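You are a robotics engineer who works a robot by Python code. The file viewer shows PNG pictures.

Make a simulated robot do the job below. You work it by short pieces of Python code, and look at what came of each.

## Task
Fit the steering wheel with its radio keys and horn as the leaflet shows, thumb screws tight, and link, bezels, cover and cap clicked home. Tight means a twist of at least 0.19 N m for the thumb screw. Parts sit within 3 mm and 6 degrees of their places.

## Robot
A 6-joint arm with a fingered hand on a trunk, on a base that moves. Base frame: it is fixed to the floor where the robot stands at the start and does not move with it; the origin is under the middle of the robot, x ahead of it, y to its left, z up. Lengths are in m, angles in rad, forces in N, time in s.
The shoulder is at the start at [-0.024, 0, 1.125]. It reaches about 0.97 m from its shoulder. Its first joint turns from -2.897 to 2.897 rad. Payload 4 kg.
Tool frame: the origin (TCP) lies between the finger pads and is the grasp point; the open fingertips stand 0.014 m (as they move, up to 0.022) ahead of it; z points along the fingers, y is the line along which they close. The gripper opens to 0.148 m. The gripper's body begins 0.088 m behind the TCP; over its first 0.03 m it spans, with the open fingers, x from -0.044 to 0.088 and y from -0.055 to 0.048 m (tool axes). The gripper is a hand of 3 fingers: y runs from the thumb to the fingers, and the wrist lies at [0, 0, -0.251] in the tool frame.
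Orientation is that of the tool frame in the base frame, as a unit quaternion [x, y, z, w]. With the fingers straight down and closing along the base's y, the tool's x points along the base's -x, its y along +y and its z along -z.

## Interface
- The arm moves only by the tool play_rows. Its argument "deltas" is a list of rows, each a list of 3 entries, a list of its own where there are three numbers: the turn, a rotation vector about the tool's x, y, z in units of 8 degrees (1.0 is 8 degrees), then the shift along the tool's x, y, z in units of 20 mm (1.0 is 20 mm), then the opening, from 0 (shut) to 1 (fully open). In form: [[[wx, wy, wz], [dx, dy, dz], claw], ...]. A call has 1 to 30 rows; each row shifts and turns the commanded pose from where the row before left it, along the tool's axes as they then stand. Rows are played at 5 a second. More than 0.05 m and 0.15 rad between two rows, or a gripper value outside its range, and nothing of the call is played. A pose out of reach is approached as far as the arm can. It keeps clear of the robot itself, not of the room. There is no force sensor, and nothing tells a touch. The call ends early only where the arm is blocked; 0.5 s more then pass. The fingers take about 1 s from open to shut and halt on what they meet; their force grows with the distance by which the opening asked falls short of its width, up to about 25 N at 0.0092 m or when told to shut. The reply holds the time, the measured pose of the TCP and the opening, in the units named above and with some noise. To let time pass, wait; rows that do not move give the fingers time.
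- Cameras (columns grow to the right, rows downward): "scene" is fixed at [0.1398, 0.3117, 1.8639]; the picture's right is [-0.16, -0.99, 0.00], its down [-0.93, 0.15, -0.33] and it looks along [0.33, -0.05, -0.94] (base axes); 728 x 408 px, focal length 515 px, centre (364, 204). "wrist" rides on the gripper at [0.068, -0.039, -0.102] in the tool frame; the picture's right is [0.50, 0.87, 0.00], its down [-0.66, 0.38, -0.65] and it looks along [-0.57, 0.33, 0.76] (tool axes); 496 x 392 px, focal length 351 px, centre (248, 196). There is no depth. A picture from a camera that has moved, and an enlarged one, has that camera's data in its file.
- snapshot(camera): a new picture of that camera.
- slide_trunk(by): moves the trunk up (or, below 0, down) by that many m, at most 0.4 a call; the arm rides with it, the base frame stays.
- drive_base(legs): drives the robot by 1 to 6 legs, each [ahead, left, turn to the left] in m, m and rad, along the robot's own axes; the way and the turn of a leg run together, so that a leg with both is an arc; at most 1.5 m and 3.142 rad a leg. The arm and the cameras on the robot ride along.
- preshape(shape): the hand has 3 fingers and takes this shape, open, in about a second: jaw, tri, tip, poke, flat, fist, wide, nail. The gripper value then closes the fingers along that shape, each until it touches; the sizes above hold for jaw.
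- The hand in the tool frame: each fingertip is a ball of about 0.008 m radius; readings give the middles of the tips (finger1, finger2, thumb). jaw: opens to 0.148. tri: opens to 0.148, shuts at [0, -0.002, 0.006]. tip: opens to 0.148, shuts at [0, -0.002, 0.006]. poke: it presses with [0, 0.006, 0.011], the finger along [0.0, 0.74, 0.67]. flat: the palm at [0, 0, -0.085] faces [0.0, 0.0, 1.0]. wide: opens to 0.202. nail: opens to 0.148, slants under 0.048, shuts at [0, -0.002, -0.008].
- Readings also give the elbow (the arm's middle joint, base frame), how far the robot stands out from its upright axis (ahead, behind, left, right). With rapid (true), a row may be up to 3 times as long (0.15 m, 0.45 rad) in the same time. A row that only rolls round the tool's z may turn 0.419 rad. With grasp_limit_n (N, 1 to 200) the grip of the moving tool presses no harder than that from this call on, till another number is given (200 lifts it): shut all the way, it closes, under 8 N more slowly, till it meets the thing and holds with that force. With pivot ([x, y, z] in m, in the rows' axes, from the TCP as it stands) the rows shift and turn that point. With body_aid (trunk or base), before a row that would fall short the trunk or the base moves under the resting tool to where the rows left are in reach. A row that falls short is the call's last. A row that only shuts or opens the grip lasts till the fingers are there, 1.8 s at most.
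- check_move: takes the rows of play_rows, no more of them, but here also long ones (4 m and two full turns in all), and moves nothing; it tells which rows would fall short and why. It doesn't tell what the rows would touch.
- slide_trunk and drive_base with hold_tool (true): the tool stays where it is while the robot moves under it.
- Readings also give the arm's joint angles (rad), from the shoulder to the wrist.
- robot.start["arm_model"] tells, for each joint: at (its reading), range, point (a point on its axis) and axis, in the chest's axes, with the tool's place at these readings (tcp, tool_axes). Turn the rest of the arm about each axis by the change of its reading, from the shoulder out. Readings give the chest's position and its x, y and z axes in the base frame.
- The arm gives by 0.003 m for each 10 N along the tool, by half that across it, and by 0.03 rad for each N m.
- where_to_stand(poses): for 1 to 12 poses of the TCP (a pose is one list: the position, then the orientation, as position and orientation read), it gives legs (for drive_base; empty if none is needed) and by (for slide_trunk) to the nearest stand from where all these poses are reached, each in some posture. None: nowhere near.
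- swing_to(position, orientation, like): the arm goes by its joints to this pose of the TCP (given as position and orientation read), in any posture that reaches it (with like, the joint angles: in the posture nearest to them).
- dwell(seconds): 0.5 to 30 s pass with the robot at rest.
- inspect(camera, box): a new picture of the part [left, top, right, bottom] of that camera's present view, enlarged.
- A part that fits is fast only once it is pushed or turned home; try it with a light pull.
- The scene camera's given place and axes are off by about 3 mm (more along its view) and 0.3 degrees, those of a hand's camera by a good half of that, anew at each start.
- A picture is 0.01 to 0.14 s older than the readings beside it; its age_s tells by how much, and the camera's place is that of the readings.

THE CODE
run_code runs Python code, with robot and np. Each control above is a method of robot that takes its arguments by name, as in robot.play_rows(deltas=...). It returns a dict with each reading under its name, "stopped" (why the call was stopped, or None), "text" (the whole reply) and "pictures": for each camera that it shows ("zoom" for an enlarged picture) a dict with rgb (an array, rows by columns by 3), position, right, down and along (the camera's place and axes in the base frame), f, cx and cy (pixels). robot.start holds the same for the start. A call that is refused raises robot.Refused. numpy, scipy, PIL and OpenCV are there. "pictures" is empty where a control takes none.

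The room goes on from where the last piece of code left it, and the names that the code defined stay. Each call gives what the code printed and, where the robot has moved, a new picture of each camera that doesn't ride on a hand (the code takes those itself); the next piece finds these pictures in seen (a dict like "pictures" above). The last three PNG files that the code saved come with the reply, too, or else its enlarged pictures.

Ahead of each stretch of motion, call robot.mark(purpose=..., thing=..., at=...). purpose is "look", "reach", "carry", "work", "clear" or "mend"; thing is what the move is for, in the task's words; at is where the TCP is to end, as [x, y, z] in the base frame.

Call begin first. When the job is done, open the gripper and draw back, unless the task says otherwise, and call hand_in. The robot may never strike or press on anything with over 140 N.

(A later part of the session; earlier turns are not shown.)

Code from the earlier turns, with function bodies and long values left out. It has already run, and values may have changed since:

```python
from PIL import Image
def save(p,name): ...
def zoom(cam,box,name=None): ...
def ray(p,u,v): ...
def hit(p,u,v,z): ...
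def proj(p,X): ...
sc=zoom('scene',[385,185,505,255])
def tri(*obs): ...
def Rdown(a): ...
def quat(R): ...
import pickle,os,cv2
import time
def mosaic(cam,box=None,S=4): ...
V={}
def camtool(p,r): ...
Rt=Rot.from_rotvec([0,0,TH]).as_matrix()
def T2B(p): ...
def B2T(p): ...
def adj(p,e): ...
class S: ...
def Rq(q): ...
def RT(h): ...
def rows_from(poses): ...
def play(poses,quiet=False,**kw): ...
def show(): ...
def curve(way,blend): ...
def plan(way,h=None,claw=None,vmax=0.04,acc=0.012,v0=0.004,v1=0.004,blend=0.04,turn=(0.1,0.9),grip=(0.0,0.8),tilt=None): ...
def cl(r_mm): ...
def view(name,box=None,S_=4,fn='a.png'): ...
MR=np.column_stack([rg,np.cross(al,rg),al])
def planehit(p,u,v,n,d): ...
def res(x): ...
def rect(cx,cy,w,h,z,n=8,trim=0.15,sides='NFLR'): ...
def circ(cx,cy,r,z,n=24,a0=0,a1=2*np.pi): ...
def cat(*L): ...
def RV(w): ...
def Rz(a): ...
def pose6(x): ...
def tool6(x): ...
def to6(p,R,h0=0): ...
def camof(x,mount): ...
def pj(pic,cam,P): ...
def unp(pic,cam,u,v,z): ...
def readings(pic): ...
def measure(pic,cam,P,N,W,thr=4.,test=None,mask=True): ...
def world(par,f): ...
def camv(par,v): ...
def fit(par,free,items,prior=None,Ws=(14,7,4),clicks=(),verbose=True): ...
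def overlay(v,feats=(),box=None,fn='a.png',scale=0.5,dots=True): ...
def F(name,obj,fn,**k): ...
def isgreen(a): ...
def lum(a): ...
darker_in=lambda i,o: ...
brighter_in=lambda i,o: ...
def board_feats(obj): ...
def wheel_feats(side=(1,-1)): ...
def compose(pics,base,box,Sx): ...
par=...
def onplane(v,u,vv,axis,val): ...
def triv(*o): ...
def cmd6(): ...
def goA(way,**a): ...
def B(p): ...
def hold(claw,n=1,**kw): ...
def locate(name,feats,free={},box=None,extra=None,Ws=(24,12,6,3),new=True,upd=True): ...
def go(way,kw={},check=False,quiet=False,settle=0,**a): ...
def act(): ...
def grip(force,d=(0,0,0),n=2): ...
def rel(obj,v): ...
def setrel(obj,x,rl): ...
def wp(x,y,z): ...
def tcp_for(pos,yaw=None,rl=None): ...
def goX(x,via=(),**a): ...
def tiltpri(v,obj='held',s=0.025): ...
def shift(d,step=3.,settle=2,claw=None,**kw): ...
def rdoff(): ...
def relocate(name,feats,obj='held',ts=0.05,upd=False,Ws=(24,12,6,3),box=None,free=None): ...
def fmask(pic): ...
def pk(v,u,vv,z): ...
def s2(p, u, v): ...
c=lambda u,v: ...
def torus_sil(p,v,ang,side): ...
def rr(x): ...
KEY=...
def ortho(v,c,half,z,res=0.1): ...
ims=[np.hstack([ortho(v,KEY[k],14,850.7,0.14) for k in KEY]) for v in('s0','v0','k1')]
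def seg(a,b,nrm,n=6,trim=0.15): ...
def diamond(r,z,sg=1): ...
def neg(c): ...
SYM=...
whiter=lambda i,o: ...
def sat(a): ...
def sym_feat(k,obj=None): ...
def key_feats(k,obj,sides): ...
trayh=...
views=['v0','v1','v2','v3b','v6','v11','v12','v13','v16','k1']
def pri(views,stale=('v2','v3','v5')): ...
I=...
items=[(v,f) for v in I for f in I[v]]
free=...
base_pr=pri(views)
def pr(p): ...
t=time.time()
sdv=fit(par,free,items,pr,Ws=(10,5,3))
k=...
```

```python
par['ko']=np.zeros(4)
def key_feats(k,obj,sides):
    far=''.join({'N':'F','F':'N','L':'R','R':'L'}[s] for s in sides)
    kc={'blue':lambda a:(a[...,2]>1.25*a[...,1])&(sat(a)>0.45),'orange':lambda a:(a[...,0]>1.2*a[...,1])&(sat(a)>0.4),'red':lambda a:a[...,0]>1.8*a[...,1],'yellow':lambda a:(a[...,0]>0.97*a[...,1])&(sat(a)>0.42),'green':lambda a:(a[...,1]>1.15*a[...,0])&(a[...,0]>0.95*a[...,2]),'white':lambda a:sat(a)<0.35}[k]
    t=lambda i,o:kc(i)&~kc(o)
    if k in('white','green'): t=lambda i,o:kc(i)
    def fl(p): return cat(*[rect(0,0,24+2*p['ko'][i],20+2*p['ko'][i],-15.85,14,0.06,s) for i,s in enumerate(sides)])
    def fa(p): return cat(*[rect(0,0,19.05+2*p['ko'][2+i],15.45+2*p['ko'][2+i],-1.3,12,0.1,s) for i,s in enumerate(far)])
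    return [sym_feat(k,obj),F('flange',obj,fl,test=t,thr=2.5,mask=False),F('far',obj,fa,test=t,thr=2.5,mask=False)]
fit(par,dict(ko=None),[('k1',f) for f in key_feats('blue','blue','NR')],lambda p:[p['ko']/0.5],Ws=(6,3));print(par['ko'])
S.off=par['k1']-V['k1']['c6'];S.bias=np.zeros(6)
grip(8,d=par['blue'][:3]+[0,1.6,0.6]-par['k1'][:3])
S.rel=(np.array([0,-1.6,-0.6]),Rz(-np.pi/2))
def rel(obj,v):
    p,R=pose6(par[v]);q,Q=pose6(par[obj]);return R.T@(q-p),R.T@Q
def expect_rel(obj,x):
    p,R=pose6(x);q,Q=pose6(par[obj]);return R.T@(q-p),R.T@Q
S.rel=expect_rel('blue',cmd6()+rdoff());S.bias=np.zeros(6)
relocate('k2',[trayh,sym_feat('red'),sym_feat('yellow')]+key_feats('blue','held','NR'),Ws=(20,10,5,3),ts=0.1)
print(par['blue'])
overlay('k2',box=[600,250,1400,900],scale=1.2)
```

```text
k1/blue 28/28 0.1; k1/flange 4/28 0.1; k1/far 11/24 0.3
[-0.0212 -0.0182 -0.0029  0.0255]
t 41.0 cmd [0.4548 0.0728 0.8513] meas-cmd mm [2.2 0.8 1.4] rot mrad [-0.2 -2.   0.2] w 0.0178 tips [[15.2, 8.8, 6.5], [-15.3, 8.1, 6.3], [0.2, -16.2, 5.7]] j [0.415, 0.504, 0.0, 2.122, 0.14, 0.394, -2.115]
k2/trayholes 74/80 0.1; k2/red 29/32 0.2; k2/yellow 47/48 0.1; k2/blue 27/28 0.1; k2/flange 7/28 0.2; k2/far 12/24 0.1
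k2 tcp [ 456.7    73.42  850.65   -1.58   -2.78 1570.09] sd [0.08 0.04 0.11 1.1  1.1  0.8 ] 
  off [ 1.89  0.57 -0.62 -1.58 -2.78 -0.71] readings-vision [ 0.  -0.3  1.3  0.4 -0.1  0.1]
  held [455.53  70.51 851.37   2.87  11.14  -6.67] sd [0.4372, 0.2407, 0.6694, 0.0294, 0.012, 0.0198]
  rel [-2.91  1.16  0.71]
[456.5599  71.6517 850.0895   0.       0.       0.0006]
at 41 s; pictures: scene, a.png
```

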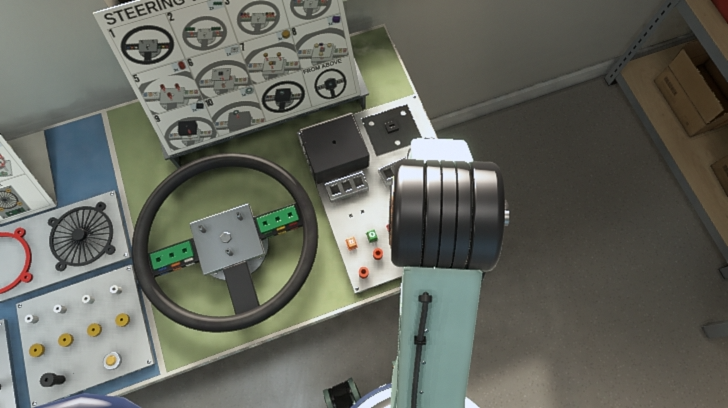

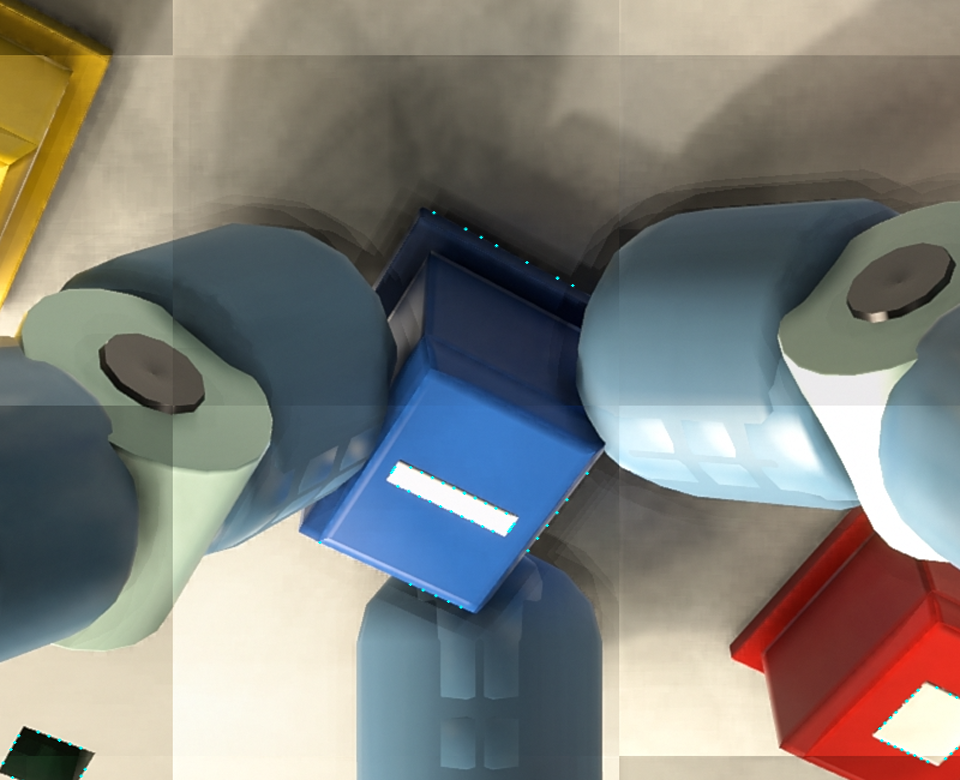

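```python
KC=dict(blue=(50,90,190),orange=(240,130,50),red=(200,30,25),yellow=(240,215,70),green=(70,160,50),purple=(130,50,160),gold=(200,150,30),spacer=(200,70,35))
def chroma(a,k):
    d=np.array(KC[k],float);d=d/d.sum()-1/3;d/=np.linalg.norm(d);return (a/(a.sum(-1,keepdims=True)+6)-1/3)@d
def ktest(k):
    if k=='white': return lambda i,o:(sat(i)<0.35)&((lum(i)>1.08*lum(o))|(sat(o)>sat(i)+0.12))
    return lambda i,o:(chroma(i,k)>0.09)&(chroma(i,k)>chroma(o,k)+0.04)&((chroma(o,k)<0.125)|(k=='green'))
def key_feats(k,obj,sides):
    far=''.join({'N':'F','F':'N','L':'R','R':'L'}[s] for s in sides);t=ktest(k)
    def fl(p): return cat(*[rect(0,0,24+2*p['ko'][i],20+2*p['ko'][i],-15.85,14,0.06,s) for i,s in enumerate(sides)])
    def fa(p): return cat(*[rect(0,0,19.05+2*p['ko'][2+i],15.45+2*p['ko'][2+i],-1.3,12,0.1,s) for i,s in enumerate(far)])
    return [sym_feat(k,obj),F('flange',obj,fl,test=t,thr=1.2,mask=False),F('far',obj,fa,test=t,thr=2,mask=False)]
fit(par,dict(ko=None),[('k1',f) for f in key_feats('blue','blue','NR')],lambda p:[p['ko']/0.5],Ws=(6,3));print(par['ko'])
def tipz(): return np.mean([t[2] for t in S.last['fingertips']])*1000
S.zrel=None
def relocate(name,feats,obj='held',ts=0.05,upd=False,Ws=(24,12,6,3),box=None,free=None,zs=0.4,new=True):
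    o=S.off.copy();S.off=rdoff()
    if obj: setrel(obj,act(),S.rel)
    def ex(p):
        r=rel(obj,name);out=[r[1][:2,2]/ts]
        if S.zrel is not None: out.append([(r[0][2]-(S.zrel[0]+0.7*(S.zrel[1]-tipz())))/zs])
        return out
    locate(name,feats,free=free if free is not None else ({obj:None} if obj else {}),extra=ex if obj else None,Ws=Ws,box=box,new=new)
    if not upd: S.off=o
    if obj: S.rel=rel(obj,name);print('  rel',S.rel[0].round(2))
def tip(L,obj='held'):
    p,R=pose6(par[obj]);return p+R@[0,0,-L]
def save_state(): 
    pickle.dump(dict(par=par,S={k:v for k,v in vars(S).items() if not k.startswith('__') and k!='last'}),open('/workdir/state.pkl','wb'))
S.zrel=(par['blue'][2]-par['k2'][2],tipz())
relocate('k2',[trayh,sym_feat('red'),sym_feat('yellow')]+key_feats('blue','held','NR'),Ws=(10,5,3),ts=0.05,new=False,upd=True)
def hole(b,y): 
    p,R=pose6(par[b]);return p+R@[0,y,0]
robot.mark(purpose='carry',thing='blue key to the left board',at=B(hole('BL',26)+[0,1.6,16.5]))
a=act();S.off=np.array([0,0,0.6,0,0,0]);t=hole('BL',26)+[0,1.6,0]
go([S.p@Rt+[0,0,0.016]],vmax=0.008,v1=0.008,quiet=True)
goA([[a[0],a[1],945],[t[0],t[1],945],[t[0],t[1],t[2]+16.5+12]],vmax=0.042,v0=0.012,v1=0.003,settle=2,blend=0.035)
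relocate('k3',board_feats('BL')+key_feats('blue','held','NR'),upd=True,Ws=(30,16,8,4,3))
print('tip',tip(24),'hole',hole('BL',26))
overlay('k3',scale=0.7)
```

```text
k1/blue 28/28 0.1; k1/flange 12/28 0.1; k1/far 15/24 0.1
[ 0.0487 -0.0197 -0.0144 -0.113 ]
k2/trayholes 76/80 0.1; k2/red 30/32 0.3; k2/yellow 47/48 0.1; k2/blue 24/28 0.4; k2/flange 10/28 0.5; k2/far 15/24 0.6
k2 tcp [ 456.7    73.42  850.65   -1.6    -2.81 1570.1 ] sd [0.08 0.04 0.11 1.   1.1  0.8 ] 
  off [ 1.88  0.57 -0.62 -1.6  -2.81 -0.7 ] readings-vision [ 0.  -0.3  1.3  0.4 -0.1  0.1]
  held [456.18  70.9  850.36  27.56  17.1   -1.35] sd [0.2418, 0.1544, 0.3568, 0.0158, 0.0133, 0.0185]
  rel [-2.51  0.52 -0.29]
t 46.0 cmd [0.543  0.5739 0.9138] meas-cmd mm [-2.2 -0.   0.9] rot mrad [-0.2 -2.   0.2] w 0.0174 tips [[15.5, 7.4, 5.2], [-14.6, 9.2, 5.8], [0.2, -16.2, 5.7]] j [-0.63, 0.667, 0.0, 1.525, -0.108, 0.845, -0.878]
k3/bholes 39/72 0.4; k3/bout 26/68 0.1; k3/blue 26/28 0.3; k3/flange 11/28 0.4; k3/far 15/24 0.4
k3 tcp [ 541.91  574.74  914.11   -0.64   -3.21 1570.74] sd [0.22 0.08 0.42 2.1  2.1  1.9 ] 
  off [-1.05  0.79  0.35 -0.64 -3.21 -0.05] readings-vision [-0.9 -0.5  1.1 -0.1 -0.1 -0.1]
  held [541.13 572.03 914.16  20.16   7.87   9.67] sd [0.3049, 0.1613, 0.5225, 0.0153, 0.0126, 0.0177]
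  rel [-2.71  0.78  0.05]
tip [540.9385 572.5092 890.1614] hole [542.9537 572.3458 885.8595]
at 46 s; pictures: scene, a.png
```

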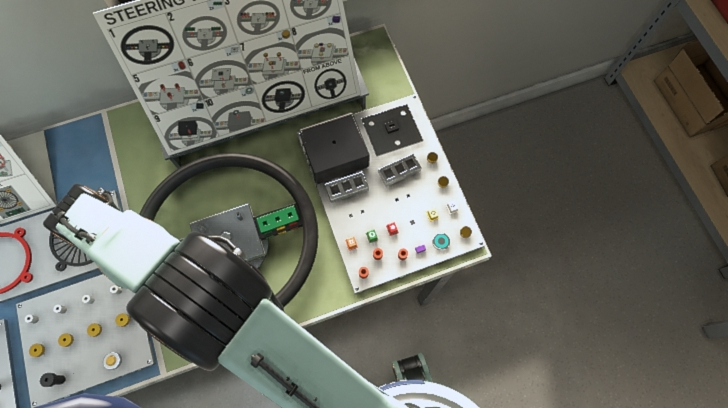

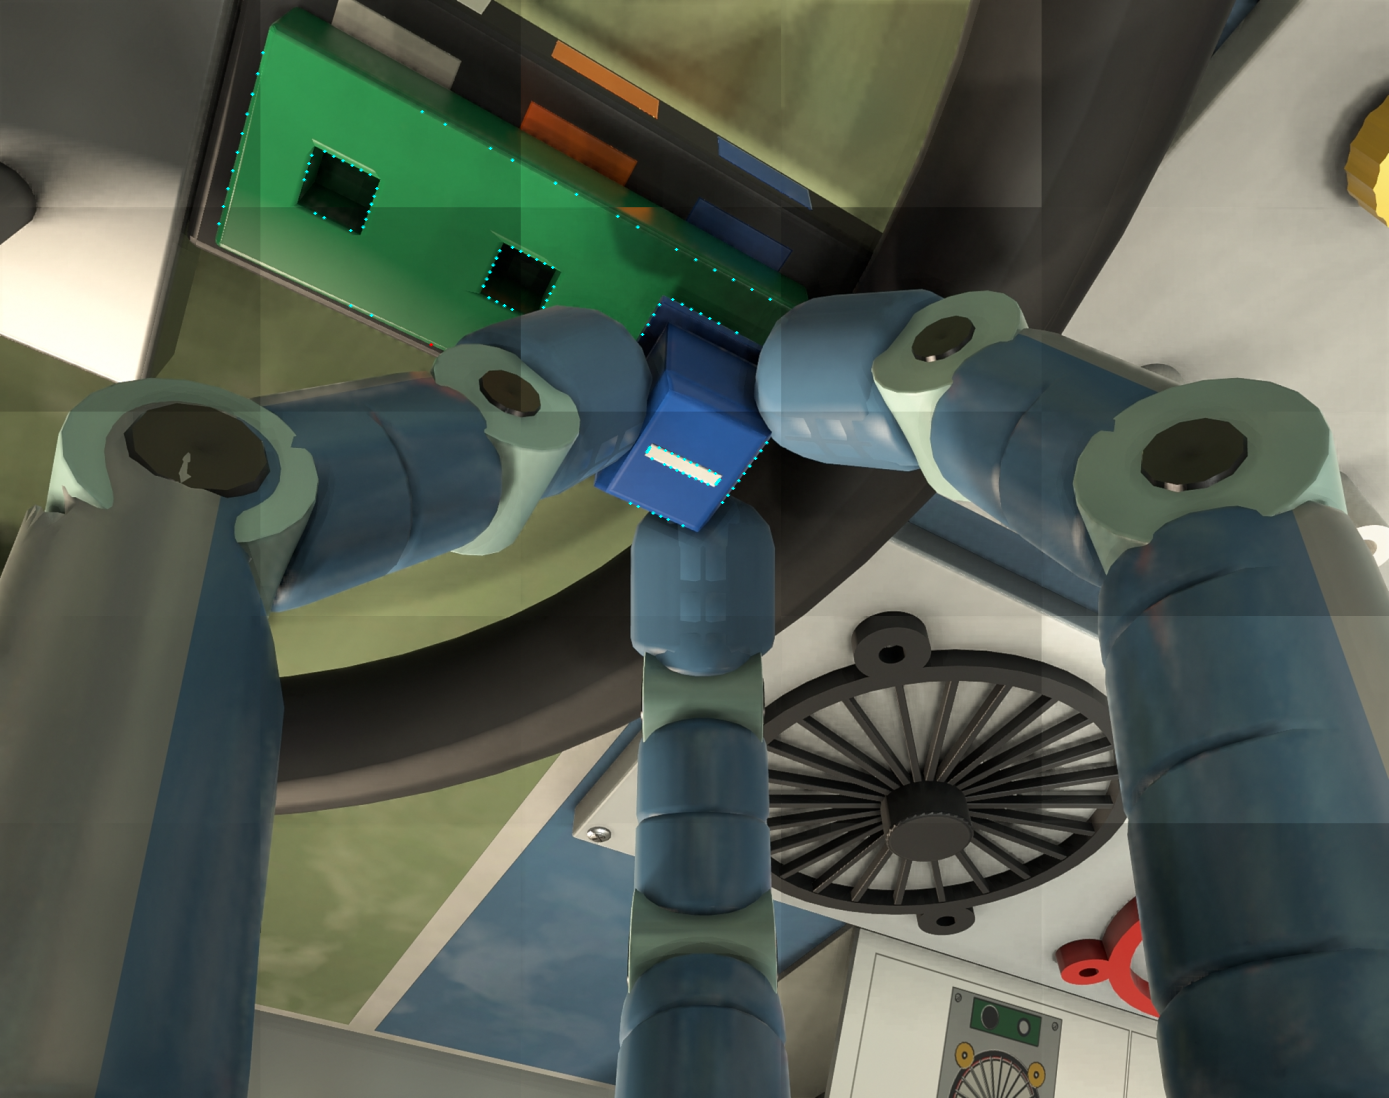

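```python
def approach(target,L,dz,**a):
    e=np.array(target)-tip(L);d=np.r_[e[:2],-dz];print('shift',d.round(2));return shift([d],**a)
approach(hole('BL',26),24,2.6,step=2,settle=2)
relocate('k4',board_feats('BL')+key_feats('blue','held','NR'),upd=True,Ws=(16,8,4,3),box=[60,0,330,220]if False else None)
print('tip',tip(24),'hole',hole('BL',26))
overlay('k4',box=[250,0,1300,850],scale=0.6)
```

```text
shift [ 2.02 -0.16 -2.6 ]
t 46.9 cmd [0.545  0.5738 0.9112] meas-cmd mm [-1.1  1.7  0.6] rot mrad [-0.2 -2.   0.2] w 0.0174 tips [[15.5, 7.4, 5.2], [-14.6, 9.2, 5.8], [0.2, -16.2, 5.7]] j [-0.627, 0.674, 0.0, 1.517, -0.106, 0.845, -0.881]
k4/bholes 39/72 0.2; k4/bout 26/68 0.2; k4/blue 23/28 0.2; k4/flange 11/28 0.3; k4/far 13/24 0.4
k4 tcp [ 544.41  574.75  912.25   -0.45   -2.69 1571.58] sd [0.2  0.08 0.37 2.1  2.1  1.9 ] 
  off [-0.56  0.97  1.09 -0.45 -2.69  0.78] readings-vision [-0.7 -0.   0.1 -0.  -0.   0. ]
  held [543.66 572.05 912.26  20.43  12.89  12.72] sd [0.2965, 0.1693, 0.4983, 0.0156, 0.0128, 0.0164]
  rel [-2.7   0.75  0.01]
tip [543.3523 572.5397 888.2664] hole [542.9537 572.3458 885.8595]
at 47 s; pictures: scene, a.png
```

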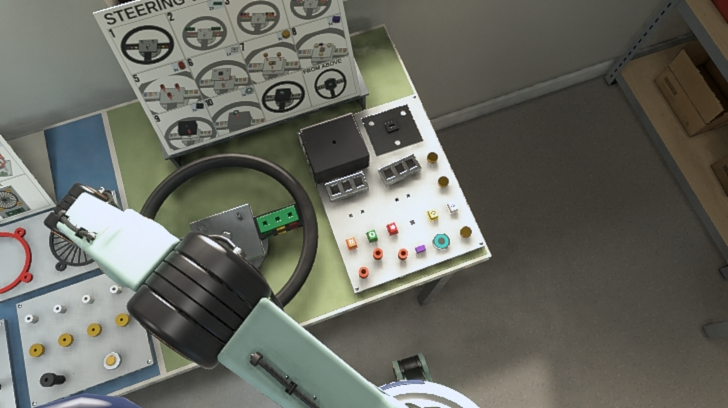

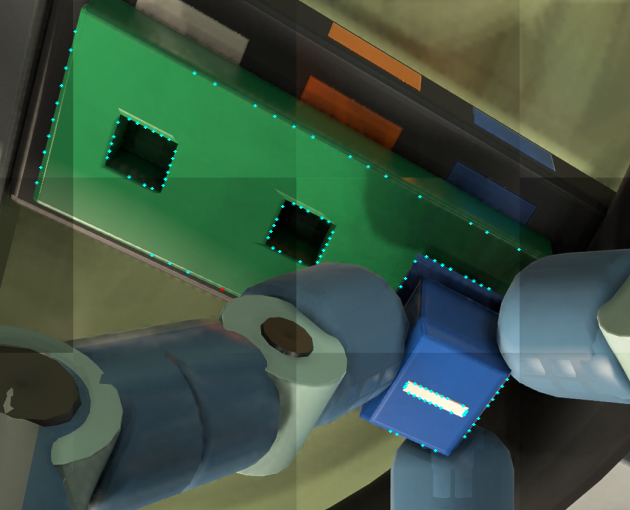

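```python
approach(hole('BL',26),24,5.5,step=1.5,settle=1)
relocate('k5',board_feats('BL')+key_feats('blue','held','NR'),upd=False,Ws=(16,8,4,3))
print('tip',tip(24),'hole',hole('BL',26))
overlay('k5',box=[250,0,1300,850],scale=0.6)
```

```text
shift [-0.4  -0.19 -5.5 ]
t 48.1 cmd [0.5446 0.5736 0.9057] meas-cmd mm [-1.2 -0.6 -0.3] rot mrad [-0.2 -2.   0.2] w 0.0177 tips [[14.8, 9.0, 5.7], [-14.5, 7.8, 5.7], [0.2, -16.2, 5.7]] j [-0.627, 0.682, 0.0, 1.522, -0.108, 0.831, -0.88]
k5/bholes 34/72 0.4; k5/bout 22/68 0.2; k5/blue 27/28 0.1; k5/flange 1/28 2.2; k5/far 17/24 0.3
k5 tcp [ 543.72  574.57  906.     -0.49   -2.69 1570.69] sd [0.22 0.07 0.41 2.1  2.1  1.9 ] 
  off [-0.85  0.98  0.34 -0.49 -2.69 -0.11] readings-vision [ 0.3 -1.4 -0.4 -0.1 -0.   0.2]
  held [543.04 571.91 905.9    8.51  -3.46   4.93] sd [0.3318, 0.1837, 0.559, 0.0299, 0.0134, 0.027]
  rel [-2.65  0.68 -0.09]
tip [543.123 572.117 881.906] hole [542.9537 572.3458 885.8595]
at 48 s; pictures: scene, a.png
```

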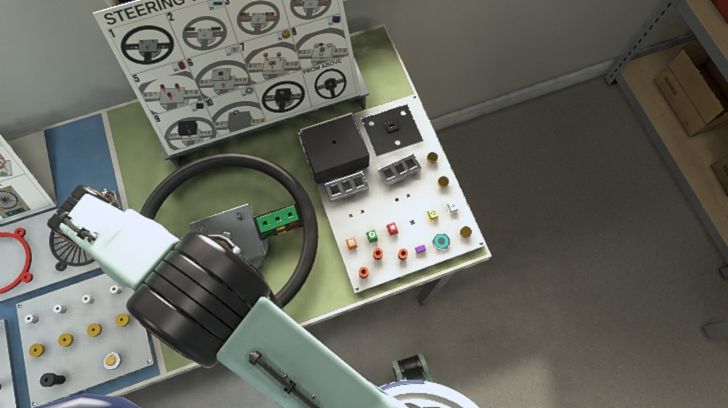

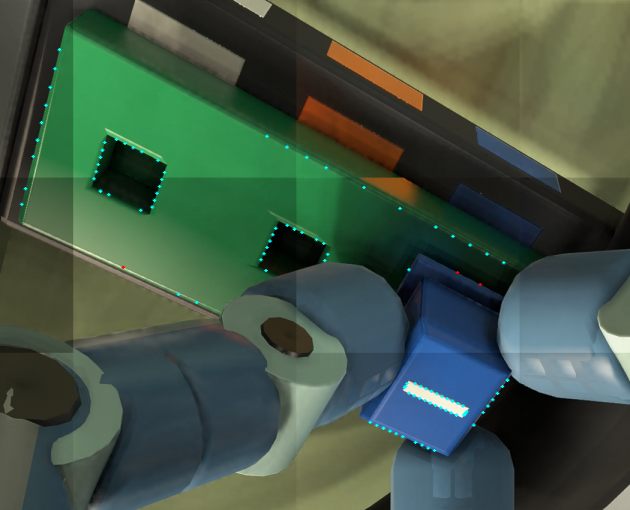

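```python
def release(r,dz=0.001,n=1):
    return play([(S.p+[0,0,dz],S.R.copy(),cl(r))]*n,quiet=True)
def here(): return 1000*B2T(S.p)+S.off[:3]
def reach_key(k,h,off,d=2.,via=None):
    sg=np.sign(h);t=par[k][:3]+[0,sg*d,0.8]
    robot.mark(purpose='reach',thing=k+' key',at=B(t))
    a=here();S.off=np.r_[off,0,0,0]
    goA([[a[0]+0,a[1],940],[t[0],t[1],935],t] if False else [np.r_[1000*B2T(S.p)[:2]+S.off[:2],940],[t[0],t[1],932],t],h=h,claw=cl(23),vmax=0.042,v1=0.002,settle=2,blend=0.03,turn=(0.1,0.8))
shift([[0,0,-5.3]],step=2.5,settle=1)
robot.mark(purpose='clear',thing='blue key',at=B(here()+[0,0,38]))
release(22.5)
reach_key('orange',np.pi/2,[1.2,0.4,0])
S.zrel=None
relocate('k6',[trayh]+key_feats('orange','orange','NR'),obj=None,upd=True,Ws=(30,16,8,4,3))
print(par['orange']);overlay('k6',scale=0.6)
```

```text
t 49.1 cmd [0.5446 0.5736 0.9004] meas-cmd mm [-1.   0.4  2. ] rot mrad [-0.2 -2.   0.2] w 0.0181 tips [[14.5, 8.8, 6.0], [-14.2, 8.2, 6.0], [0.2, -16.2, 5.7]] j [-0.627, 0.689, 0.0, 1.524, -0.11, 0.822, -0.88]
t 53.3 cmd [0.4555 0.2083 0.8509] meas-cmd mm [-0.7  1.3  0.8] rot mrad [-0.2 -2.   0.2] w 0.0289 tips [[19.0, 11.3, 6.4], [-20.5, 12.4, 6.3], [0.9, -21.9, 6.1]] j [0.086, 0.445, 0.0, 2.243, 0.033, 0.319, -1.691]
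k6/trayholes 15/80 0.1; k6/orange 34/36 0.3; k6/flange 21/28 0.2; k6/far 16/24 0.4
k6 tcp [ 455.34  209.15  850.71   -1.59   -1.85 1569.66] sd [0.18 0.1  0.28 2.   1.7  1.8 ] 
  off [-0.19  0.85 -0.18 -1.59 -1.85 -1.14] readings-vision [-1.1 -0.3  0.7  0.3 -0.   0.8]
[456.7311 206.707  850.0935   0.       0.       0.0004]
at 53 s; pictures: scene, a.png
```

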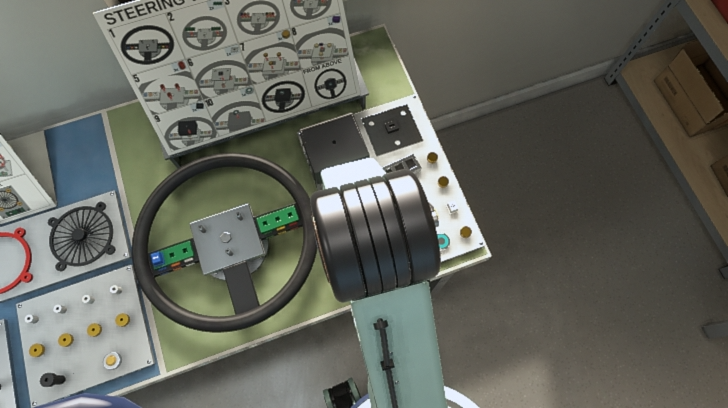

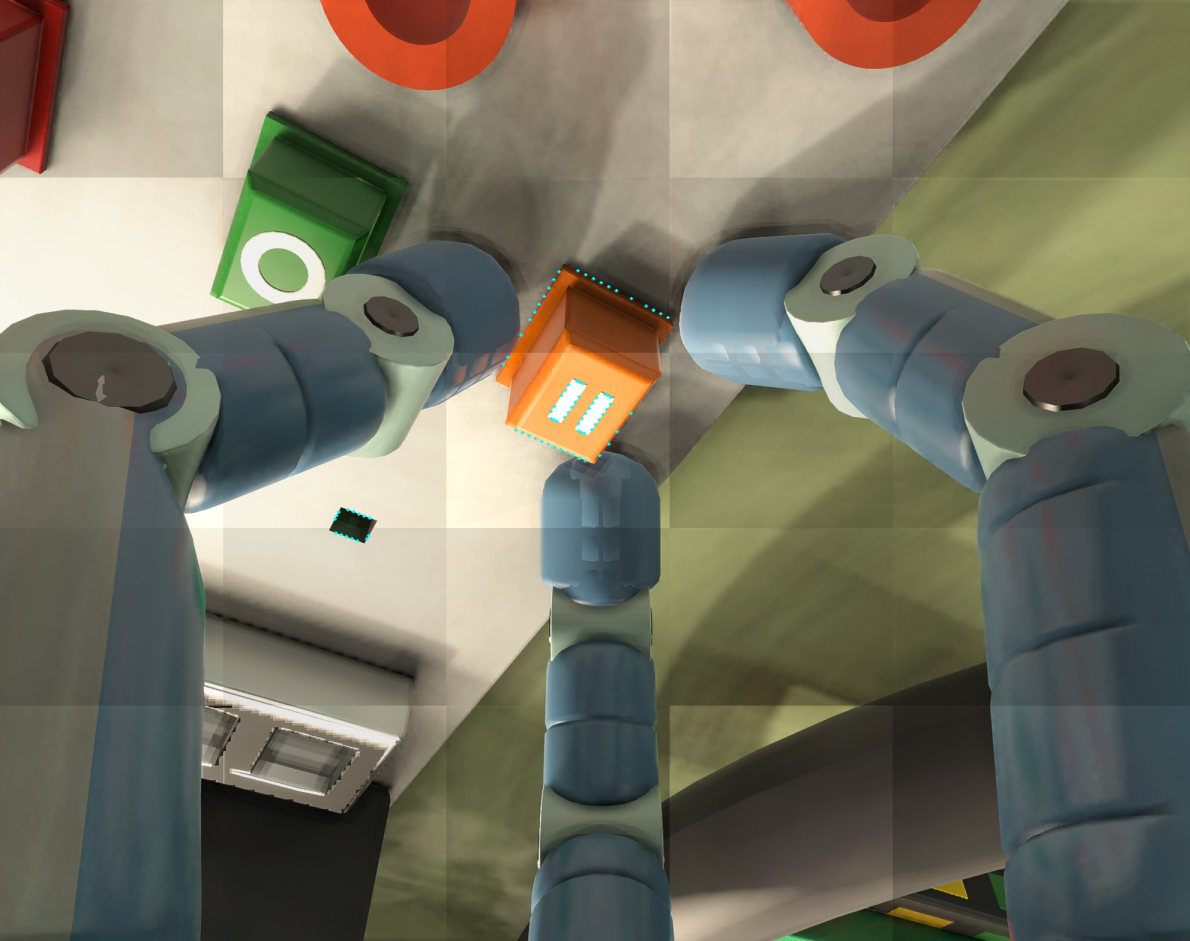

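```python
cnt=[100]
def nm():
    cnt[0]+=1;return 'w%d'%cnt[0]
def pick_key(k,pre,refs,b,y,off_board,up=0.9):
    sg=np.sign(S.h);sides='NR' if sg>0 else 'FL'
    S.off=par[pre]-V[pre]['c6']
    grip(8,d=par[k][:3]+[0,1.6*sg,up]-par[pre][:3])
    n=nm();S.rel=expect_rel(k,cmd6()+rdoff());S.zrel=(-up,tipz())
    # hand pose from the fixed landmarks; the key still stands in the tray
    view(n,fn=None);V[n]['c6']=cmd6();S.off=rdoff();setrel('held',act(),S.rel)
    locate(n,refs+key_feats(k,'held',sides),free=dict(held=None),extra=lambda p:[p['held'][3:5]/0.04,[(p['held'][2]-p[k][2])/0.1],(p['held'][:2]-p[k][:2])/0.7],Ws=(24,12,6,3),new=False)
    S.rel=rel('held',n);S.zrel=(S.rel[0][2],tipz());print('  rel',S.rel[0])
    if not 0.012<S.last['width']<0.023: print('odd width');overlay(n);return
    t=hole(b,y)+[0,2.5*sg,0]
    robot.mark(purpose='carry',thing=k+' key to its board',at=B(t+[0,0,16.5]))
    go([S.p@Rt+[0,0,0.016]],vmax=0.008,v1=0.008,quiet=True)
    a=1000*B2T(S.p);S.off=np.r_[off_board,0,0,0];a=a+S.off[:3]
    goA([[a[0],a[1],945],[t[0],t[1],945],[t[0],t[1],t[2]+16+up+11]],vmax=0.042,v0=0.012,v1=0.003,settle=2,blend=0.035)
    return look_key(k,b,y,Ws=(30,16,8,4,3),upd=True)
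def look_key(k,b,y,Ws=(16,8,4,3),upd=False,show_=True):
    sides='NR' if S.h>0 else 'FL';n=nm()
    relocate(n,board_feats(b)+S.refs+key_feats(k,'held',sides),upd=upd,Ws=Ws)
    print('tip-hole',(tip(24)-hole(b,y)).round(2))
    if show_: overlay(n,box=[200,0,1500,1000],scale=0.6)
    return n
S.refs=wheel_feats((1,))[:0]
n=pick_key('orange','k6',[trayh,sym_feat('green')],'BL',0,[-1.0,0.8,0.5])
```

```text
t 54.7 cmd [0.4569 0.2075 0.8512] meas-cmd mm [-0.8  2.6  2. ] rot mrad [-0.2 -2.   0.2] w 0.0188 tips [[15.1, 7.6, 5.9], [-14.9, 7.7, 5.6], [-0.1, -15.1, 5.7]] j [0.087, 0.447, 0.0, 2.238, 0.033, 0.323, -1.693]
w101/trayholes 19/80 0.3; w101/green 21/40 0.6; w101/orange 31/36 0.3; w101/flange 9/28 0.5; w101/far 14/24 0.6
w101 tcp [ 456.84  208.79  850.76   -1.39   -2.78 1569.45] sd [0.24 0.07 0.33 2.1  1.8  1.6 ] 
  off [-0.08  1.32 -0.41 -1.39 -2.78 -1.34] readings-vision [-0.4  0.4  1.8  0.2  0.7  1.2]
  held [456.8  206.08 850.1   -7.01  -0.61 -23.02] sd [0.1515, 0.1603, 0.0986, 0.0165, 0.0117, 0.0188]
  rel [-2.7056  0.0335 -0.6635]
t 58.7 cmd [0.544  0.548  0.9133] meas-cmd mm [-1.5  0.5 -0.7] rot mrad [-0.2 -2.   0.2] w 0.0194 tips [[14.1, 8.4, 4.8], [-15.1, 7.6, 5.7], [-0.4, -15.4, 6.2]] j [-0.592, 0.637, 0.0, 1.583, -0.105, 0.813, -0.915]
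w102/bholes 21/72 0.1; w102/bout 6/68 1.7; w102/orange 27/36 0.3; w102/flange 10/28 0.2; w102/far 14/24 0.4
w102 tcp [ 543.59  550.11  912.21   -1.11   -2.14 1570.66] sd [0.6  0.11 1.16 2.1  2.1  2.1 ] 
  off [-0.46  2.06 -1.05 -1.11 -2.14 -0.14] readings-vision [-0.5 -1.6  0.4 -0.  -0.  -0. ]
  held [543.94 547.33 911.84  28.8   12.75 -28.77] sd [0.633, 0.1735, 1.2092, 0.0135, 0.0131, 0.0155]
  rel [-2.78 -0.35 -0.38]
tip-hole [0.58 1.67 1.99]
at 59 s; pictures: scene, a.png
```

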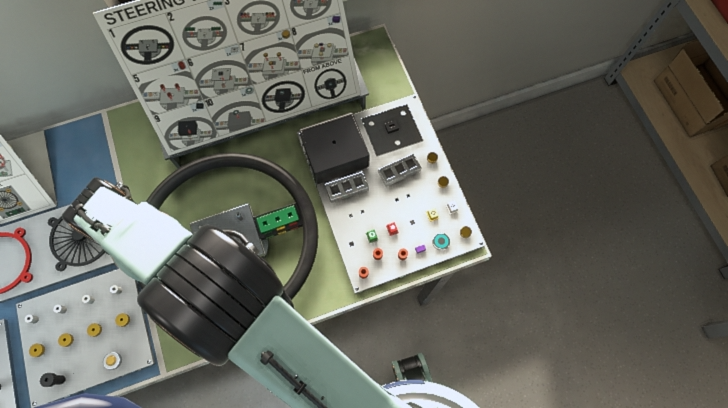

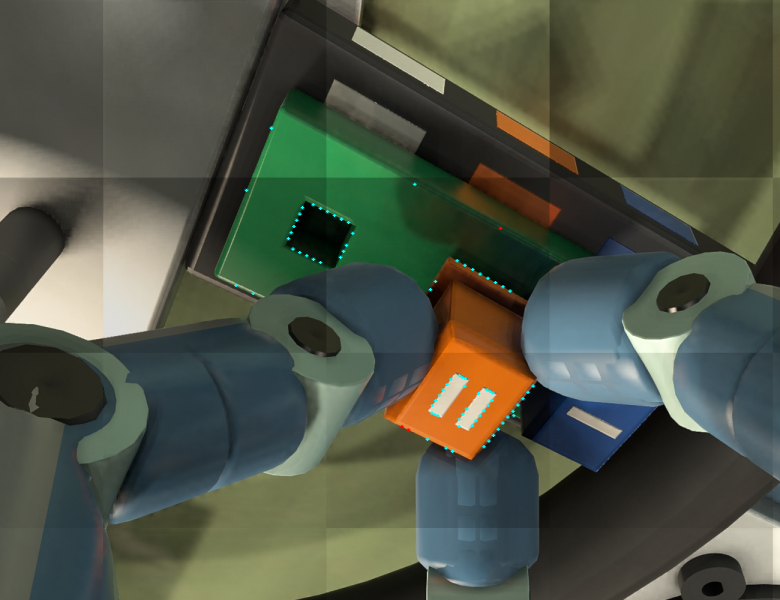

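```python
src=open('/workdir/lib1.py').read()
src=src.replace("def measure(pic,cam,P,N,W,thr=4.,test=None,mask=True):","def measure(pic,cam,P,N,W,thr=4.,test=None,mask=True,vert=False):").replace("Tn[np.linalg.norm(Tn,axis=1)<0.5]=[0,0,1]","if vert: Tn[:]=[0,0,1]").replace("f.get('mask',True));M.append","f.get('mask',True),f.get('vert',False));M.append")
a=src.index('def fmask');b=src.index('def measure');src=src[:a]+src[b:]
open('/workdir/lib1.py','w').write(src);exec(src)
for v,(u,vv) in [('k3',(552,55)),('k3',(560,40)),('k3',(660,102)),('k3',(657,117))]: print(onplane(v,u/.7,vv/.7,0,par['wheel'][0]-22.2)-par['wheel'][:3])
par['sm']=np.array([-22.2,-3.,-11.,16.])
def markfeats(s,side=True):
    def top(p):
        u0=p['wd'][0]-p['wd'][1]/2;h=p['wd'][2]/2;z=p['wd'][4];L=[]
        for y in(81,107,133): L+=[seg([u0,s*y-h,z],[u0,s*y+h,z],[-1,0,0],8,0.1)]+[seg([u0,s*y+k*h,z],[u0+3.2,s*y+k*h,z],[0,k,0],3,0.25) for k in(1,-1)]
        return cat(*L)
    def sh(p):
        u,z1,z2,w=p['sm'];return cat(*[seg([u,s*y-w/2,z],[u,s*y+w/2,z],[n,0,0],6) for y in(81,107,133) for z,n in((z1,1),(z2,-1))])
    def sv(p):
        u,z1,z2,w=p['sm'];return cat(*[seg([u,s*y+k*w/2,z1],[u,s*y+k*w/2,z2],[0,k,0],3,0.25) for y in(81,107,133) for k in(1,-1)])
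    t=lambda i,o:(i.max(-1)>1.15*o.max(-1))&(sat(o)<0.35)
    return [F('mtop','wheel',top,test=t,thr=2)]+([F('msh','wheel',sh,test=t,thr=2),F('msv','wheel',sv,test=t,thr=2,vert=True)] if side else [])
overlay('k3',markfeats(1),box=[400,0,1300,500],scale=1.2)
```

```text
[-22.2     99.5439 -12.9906]
[-22.2     99.7831 -21.6687]
[-22.2    116.8931 -20.6226]
[-22.2    116.6446 -13.0063]
at 59 s; pictures: a.png
```

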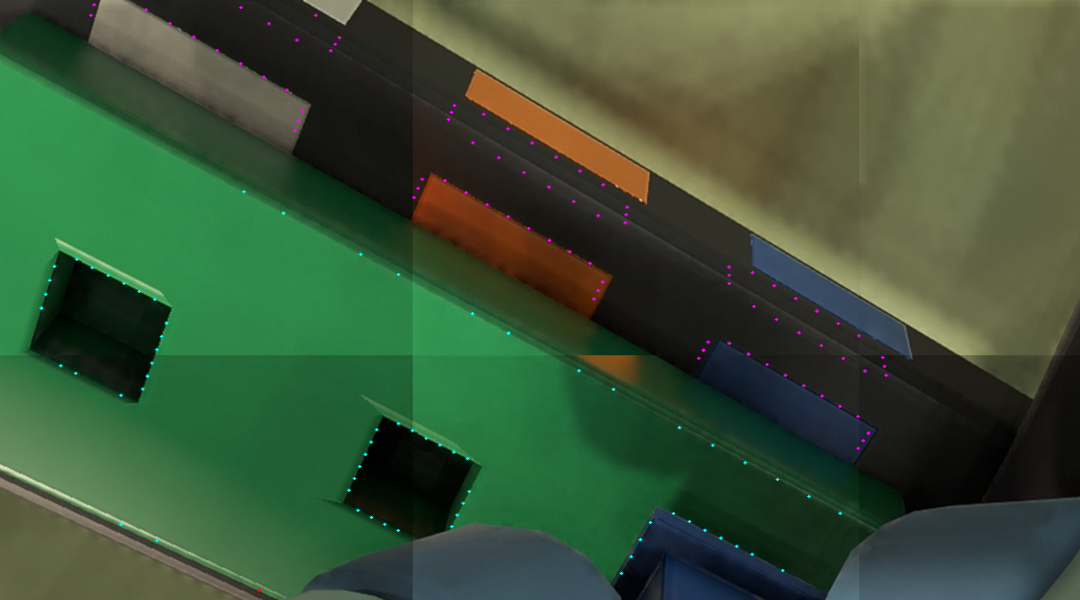

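```python
par['sm']=np.array([-25.3,-2.8,-10.5,16.])
H=lambda b:board_feats(b)[:1]
I={'s0':wheel_feats()+markfeats(1)[1:]+markfeats(-1)[1:],'v1':wheel_feats()+markfeats(1)[1:]+markfeats(-1)[1:],
 'v6':wheel_feats((-1,))[:1]+[trayh],'v11':markfeats(-1,False)+H('BR')+[trayh],
 'v13':wheel_feats((1,))[:1]+H('BR'),'v16':markfeats(1,False)+markfeats(-1,False)+H('BR')+H('BL'),
 'k3':H('BL')+markfeats(1),'k4':H('BL')+markfeats(1),'k5':H('BL')+markfeats(1),'w102':H('BL')+markfeats(1)}
items=[(v,f) for v in I for f in I[v]];views=[v for v in I if v!='s0']
free=dict(wheel=[0,1,2,5],BL=[0,1,2,5],BR=[0,1,2,5],sm=None,wd=[4])
for v in views: free[v]=None
base_pr=pri(views);old={k:v.copy() for k,v in par.items()}
def pr(p): return base_pr(p)+[[(p[b][2]-p['wheel'][2]-10)/0.1 for b in('BL','BR')],[(p['wd'][4]-0.2)/0.2],(p['v1']-old['v1'])/[.1,.1,.1,.0003,.0003,.0003]]
t=time.time();sdv=fit(par,free,items,pr,Ws=(14,8,4,3));print(time.time()-t)
for k in free: print(k,par[k],sdv[k][:3])
print(wp(0,107,10),wp(0,-107,10))
S.refs=markfeats(1)
relocate('w102',board_feats('BL')+S.refs+key_feats('orange','held','NR'),upd=True,Ws=(24,12,6,3),new=False)
print('tip-hole',(tip(24)-hole('BL',0)).round(2))
overlay('w102',box=[200,0,1500,1000],scale=0.7)
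```

```text
s0/marks1 61/72 0.1; s0/holes1 30/32 0.1; s0/marks-1 72/72 0.1; s0/holes-1 27/32 0.2; s0/msh 24/36 0.5; s0/msv 15/18 0.3; s0/msh 28/36 0.2; s0/msv 16/18 0.3; v1/marks1 57/72 0.1; v1/holes1 21/32 0.2; v1/marks-1 68/72 0.2; v1/holes-1 28/32 0.1; v1/msh 17/36 0.4; v1/msv 13/18 0.6; v1/msh 23/36 0.1; v1/msv 16/18 0.2; v6/marks-1 14/72 0.2; v6/trayholes 35/80 0.1; v11/mtop 18/42 0.8; v11/bholes 50/72 0.2; v11/trayholes 37/80 0.1; v13/marks1 17/72 0.1; v13/bholes 52/72 0.2; v16/mtop 30/42 0.3; v16/mtop 36/42 0.1; v16/bholes 49/72 0.3; v16/bholes 62/72 0.4; k3/bholes 23/72 0.7; k3/mtop 25/42 0.7; k3/msh 14/36 0.3; k3/msv 10/18 0.5; k4/bholes 37/72 0.3; k4/mtop 23/42 0.6; k4/msh 15/36 0.2; k4/msv 8/18 0.3; k5/bholes 33/72 0.4; k5/mtop 15/42 0.8; k5/msh 12/36 0.3; w102/bholes 8/72 0.5; w102/mtop 21/42 0.3; w102/msh 27/36 0.1; w102/msv 18/18 0.3
34.60105323791504
wheel [542.812  438.5281 875.2845   0.       0.      -0.0011] [0.0758, 0.0699, 0.1703]
BL [543.1723 545.8924 885.3081   0.       0.       0.0053] [0.1149, 0.0907, 0.181]
BR [542.4969 331.4408 885.3295   0.       0.       0.0035] [0.1145, 0.2171, 0.1846]
sm [-25.2573  -2.3381 -10.4647  16.1075] [0.1021, 0.3347, 0.3692]
wd [-13.6734  11.6438  16.0473   3.1328   0.0323] [0.1132]
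v1 [ 438.3615  179.6417 1089.7031    0.0006   -0.0006    1.5659] [0.0808, 0.0869, 0.0913]
v6 [550.9064 330.5095 916.9223  -0.0018  -0.001    0.0247] [0.125, 0.1948, 0.3316]
v11 [552.1622 330.1184 925.1953   0.0002  -0.0017   0.0033] [0.1203, 0.2494, 0.2855]
v13 [552.8357 543.3907 907.5382  -0.001   -0.0002   0.0028] [0.1194, 0.1199, 0.2904]
v16 [547.416  544.7124 930.031   -0.003   -0.0018  -0.0011] [0.1252, 0.1221, 0.261]
k3 [541.6857 574.2781 914.4968  -0.0006  -0.0037   1.571 ] [0.1446, 0.1053, 0.3027]
k4 [544.342  574.3247 912.1416  -0.0005  -0.0029   1.5719] [0.138, 0.1004, 0.2836]
k5 [543.7628 574.1187 905.5594  -0.0005  -0.0026   1.5713] [0.1445, 0.111, 0.3027]
w102 [543.2308 548.8807 912.7268  -0.0011  -0.0021   1.5706] [0.1344, 0.1118, 0.3104]
[542.9333 545.528  885.2845] [542.6907 331.5282 885.2845]
w102/bholes 9/72 0.5; w102/bout 5/68 1.6; w102/mtop 23/42 0.4; w102/msh 24/36 0.2; w102/msv 14/18 0.3; w102/orange 24/36 0.2; w102/flange 10/28 0.3; w102/far 14/24 0.5
w102 tcp [ 543.24  548.89  912.71   -1.16   -2.01 1570.7 ] sd [0.14 0.11 0.35 2.1  2.1  1.6 ] 
  off [-0.81  0.85 -0.55 -1.16 -2.01 -0.09] readings-vision [-0.2 -0.3 -0.1  0.  -0.1 -0.1]
  held [543.54 546.1  912.42  21.81  13.32 -29.38] sd [0.2699, 0.174, 0.4937, 0.021, 0.0117, 0.015]
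  rel [-2.79 -0.3  -0.29]
tip-hole [0.05 0.73 3.12]
at 59 s; pictures: a.png
```

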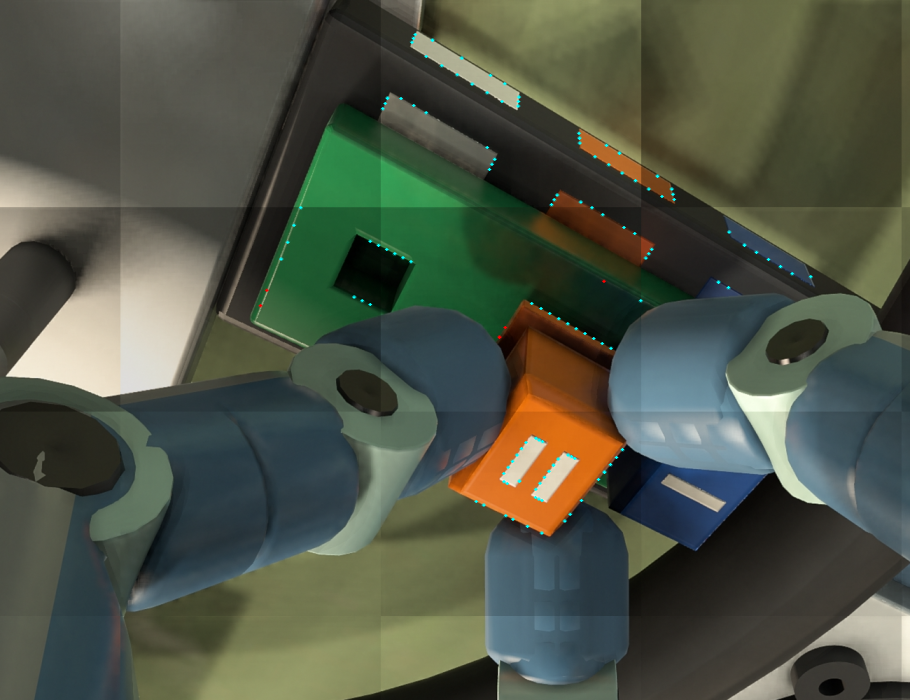

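```python
def relocate(name,feats,obj='held',ts=0.05,upd=False,Ws=(24,12,6,3),box=None,free=None,zs=0.4,new=True,extra=None):
    o=S.off.copy();S.off=rdoff()
    if obj: setrel(obj,act(),S.rel)
    def ex(p):
        out=extra(p) if extra else []
        if obj:
            r=rel(obj,name);out.append(r[1][:2,2]/ts)
            if S.zrel is not None: out.append([(r[0][2]-(S.zrel[0]+0.7*(S.zrel[1]-tipz())))/zs])
        return out
    fr=dict(free or {})
    if obj: fr[obj]=None
    locate(name,feats,free=fr,extra=ex,Ws=Ws,box=box,new=new)
    if not upd: S.off=o
    if obj: S.rel=rel(obj,name);print('  rel',S.rel[0].round(2))
def look_key(k,b,y,Ws=(16,8,4,3),upd=False,show_=True,n=None):
    sides='NR' if S.h>0 else 'FL';new=n is None;n=n or nm();s=1 if b=='BL' else -1
    relocate(n,board_feats(b)+S.refs+key_feats(k,'held',sides),upd=upd,Ws=Ws,free={b:[0,1,5]},new=new,extra=lambda p:[(p[b][:2]-wp(0,107*s,10)[:2])/0.6,[p[b][5]/0.012]])
    print('tip-hole',(tip(24)-hole(b,y)).round(2))
    if show_: overlay(n,box=[200,0,1500,1000],scale=0.6)
    return n
look_key('orange','BL',0,n='w102',upd=True)
par['kb']=np.r_[hole('BL',26)+[0,0,16.1],0,0,0]
fit(par,dict(kb=[0,1,5]),[('w102',sym_feat('blue','kb'))],Ws=(20,10,4));print('blue vs place',par['kb'][:3]-hole('BL',26),par['kb'][5])
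```

```text
w102/bholes 19/72 0.4; w102/bout 8/68 1.3; w102/mtop 26/42 0.4; w102/msh 25/36 0.2; w102/msv 17/18 0.4; w102/orange 29/36 0.3; w102/flange 10/28 0.3; w102/far 15/24 0.4
w102 tcp [ 543.27  548.91  912.61   -1.2    -1.98 1570.85] sd [0.14 0.12 0.41 2.1  2.1  1.5 ] 
  off [-0.78  0.87 -0.65 -1.2  -1.98  0.05] readings-vision [-0.2 -0.4  0.   0.  -0.2 -0.2]
  BL [543.28 545.21 885.31   0.     0.     0.4 ] sd [0.2303, 0.1114, 0.0083]
  held [543.6  546.12 912.27  28.67  13.67 -27.74] sd [0.2743, 0.1771, 0.5405, 0.0194, 0.0118, 0.0139]
  rel [-2.79 -0.33 -0.34]
tip-hole [-0.01  1.6   2.98]
w102/blue 28/28 0.1
blue vs place [-0.1316 -0.1808 16.1   ] -0.02710200047265556
at 59 s; pictures: a.png
```

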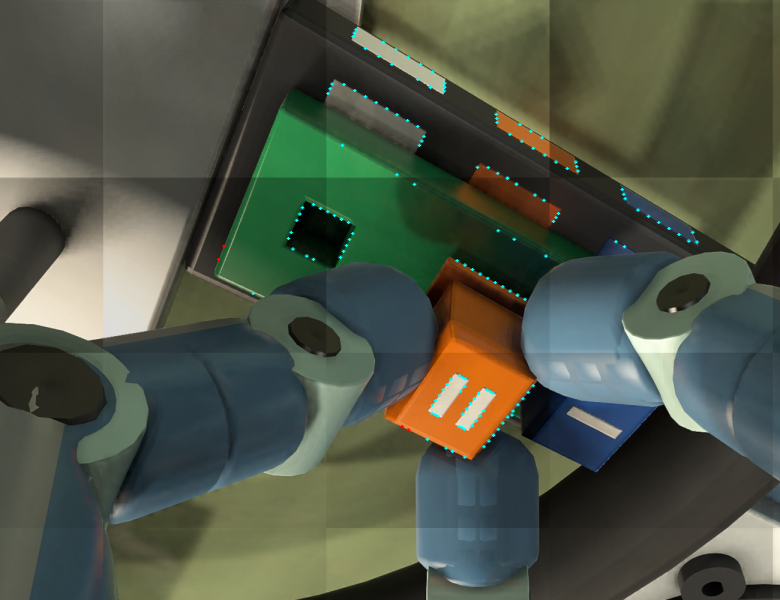

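```python
def approach(target,L,dz,yaw=None,step=2.,settle=2,then=0,obj='held',gain=1.):
    e=(np.array(target)-tip(L,obj))*gain;d=np.r_[e[:2],-dz];dy=0 if yaw is None else yaw-par[obj][5]
    if abs(dy)<0.015: dy=0
    r=S.p*0+T2B(tip(L,obj)-par[S.lastview][:3])/1000
    d=T2B(d)/1000-(Rz(dy)@r-r);n=max(1,int(np.ceil(np.linalg.norm(d)*1000/step)));print('shift',(1000*B2T(d)).round(2),round(dy,3))
    ps=[(S.p+d*(i+1)/n,Rz(dy*(i+1)/n)@S.R,S.claw) for i in range(n)]
    m=int(np.ceil(then/1.5));q=ps[-1]
    ps+=[(q[0]-[0,0,then*(i+1)/m/1000],q[1],q[2]) for i in range(m)]
    S.h+=dy
    return play(ps+[ps[-1]]*settle)
_loc=locate
def locate(name,*a,**k):
    S.lastview=name;return _loc(name,*a,**k)
S.lastview='w102'
def insert_key(k,b,y):
    for i in range(2):
        e=tip(24)-hole(b,y)
        if np.hypot(*e[:2])<0.55: break
        approach(hole(b,y),24,max(0.,min(e[2]-1.5,2.5)),yaw=par[b][5]);look_key(k,b,y,upd=True)
    e=tip(24)-hole(b,y)
    if np.hypot(*e[:2])>0.8: print('not lined up');return False
    z0=S.rel[0][2];o=S.off[2]
    approach(hole(b,y),24,1.,then=e[2]+2.5,settle=1);look_key(k,b,y)
    e=tip(24)-hole(b,y);return e[2]<-2.2
ok=insert_key('orange','BL',0);print(ok)
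```

```text
shift [-0.05 -1.6  -1.48] 0.028
t 59.6 cmd [0.544  0.5464 0.9118] meas-cmd mm [-0.9  0.3  0.9] rot mrad [-0.2 -2.   2.3] w 0.0194 tips [[14.1, 8.4, 4.8], [-15.1, 7.6, 5.7], [-0.4, -15.4, 6.2]] j [-0.588, 0.635, 0.0, 1.59, -0.105, 0.808, -0.949]
w103/bholes 15/72 0.3; w103/bout 4/68 1.8; w103/mtop 20/42 0.3; w103/msh 25/36 0.1; w103/msv 14/18 0.3; w103/orange 35/36 0.3; w103/flange 10/28 0.3; w103/far 13/24 1.6
w103 tcp [ 542.73  546.64  911.59   -0.26   -2.62 1600.8 ] sd [0.15 0.12 0.46 2.1  2.1  1.6 ] 
  off [-1.27  0.19 -0.19 -0.26 -2.62  1.87] readings-vision [-0.2 -0.4  0.8 -0.  -0.1 -0. ]
  BL [543.23 545.19 885.31   0.     0.     1.5 ] sd [0.2777, 0.1186, 0.0097]
  held [543.12 543.8  911.3    6.44  12.95  -6.15] sd [0.2717, 0.183, 0.5717, 0.0259, 0.0118, 0.02]
  rel [-2.85 -0.3  -0.3 ]
tip-hole [-0.42 -1.23  1.99]
shift [ 0.42  1.23 -0.49] 0
t 60.3 cmd [0.5444 0.5477 0.9113] meas-cmd mm [-0.6  1.1  0.1] rot mrad [-0.2 -2.   2.3] w 0.0194 tips [[14.1, 8.4, 4.8], [-15.1, 7.6, 5.7], [-0.4, -15.4, 6.2]] j [-0.59, 0.641, 0.0, 1.583, -0.105, 0.81, -0.946]
w104/bholes 16/72 0.3; w104/bout 4/68 1.5; w104/mtop 26/42 0.4; w104/msh 26/36 0.2; w104/msv 17/18 0.4; w104/orange 27/36 0.2; w104/flange 11/28 0.3; w104/far 14/24 0.5
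w104 tcp [ 543.94  548.82  910.91    0.58   -2.87 1600.64] sd [0.14 0.11 0.4  2.1  2.1  1.5 ] 
  off [-0.47  1.14 -0.39  0.58 -2.87  1.7 ] readings-vision [ 0.4 -0.6  0.6  0.  -0.2 -0.1]
  BL [543.22 545.19 885.31   0.     0.     1.64] sd [0.271, 0.1085, 0.0096]
  held [544.35 546.03 910.58  29.81  13.     0.31] sd [0.2551, 0.1797, 0.5166, 0.0151, 0.012, 0.0156]
  rel [-2.8  -0.32 -0.33]
tip-hole [0.83 1.56 1.28]
not lined up
False
at 60 s; pictures: scene, a.png
```

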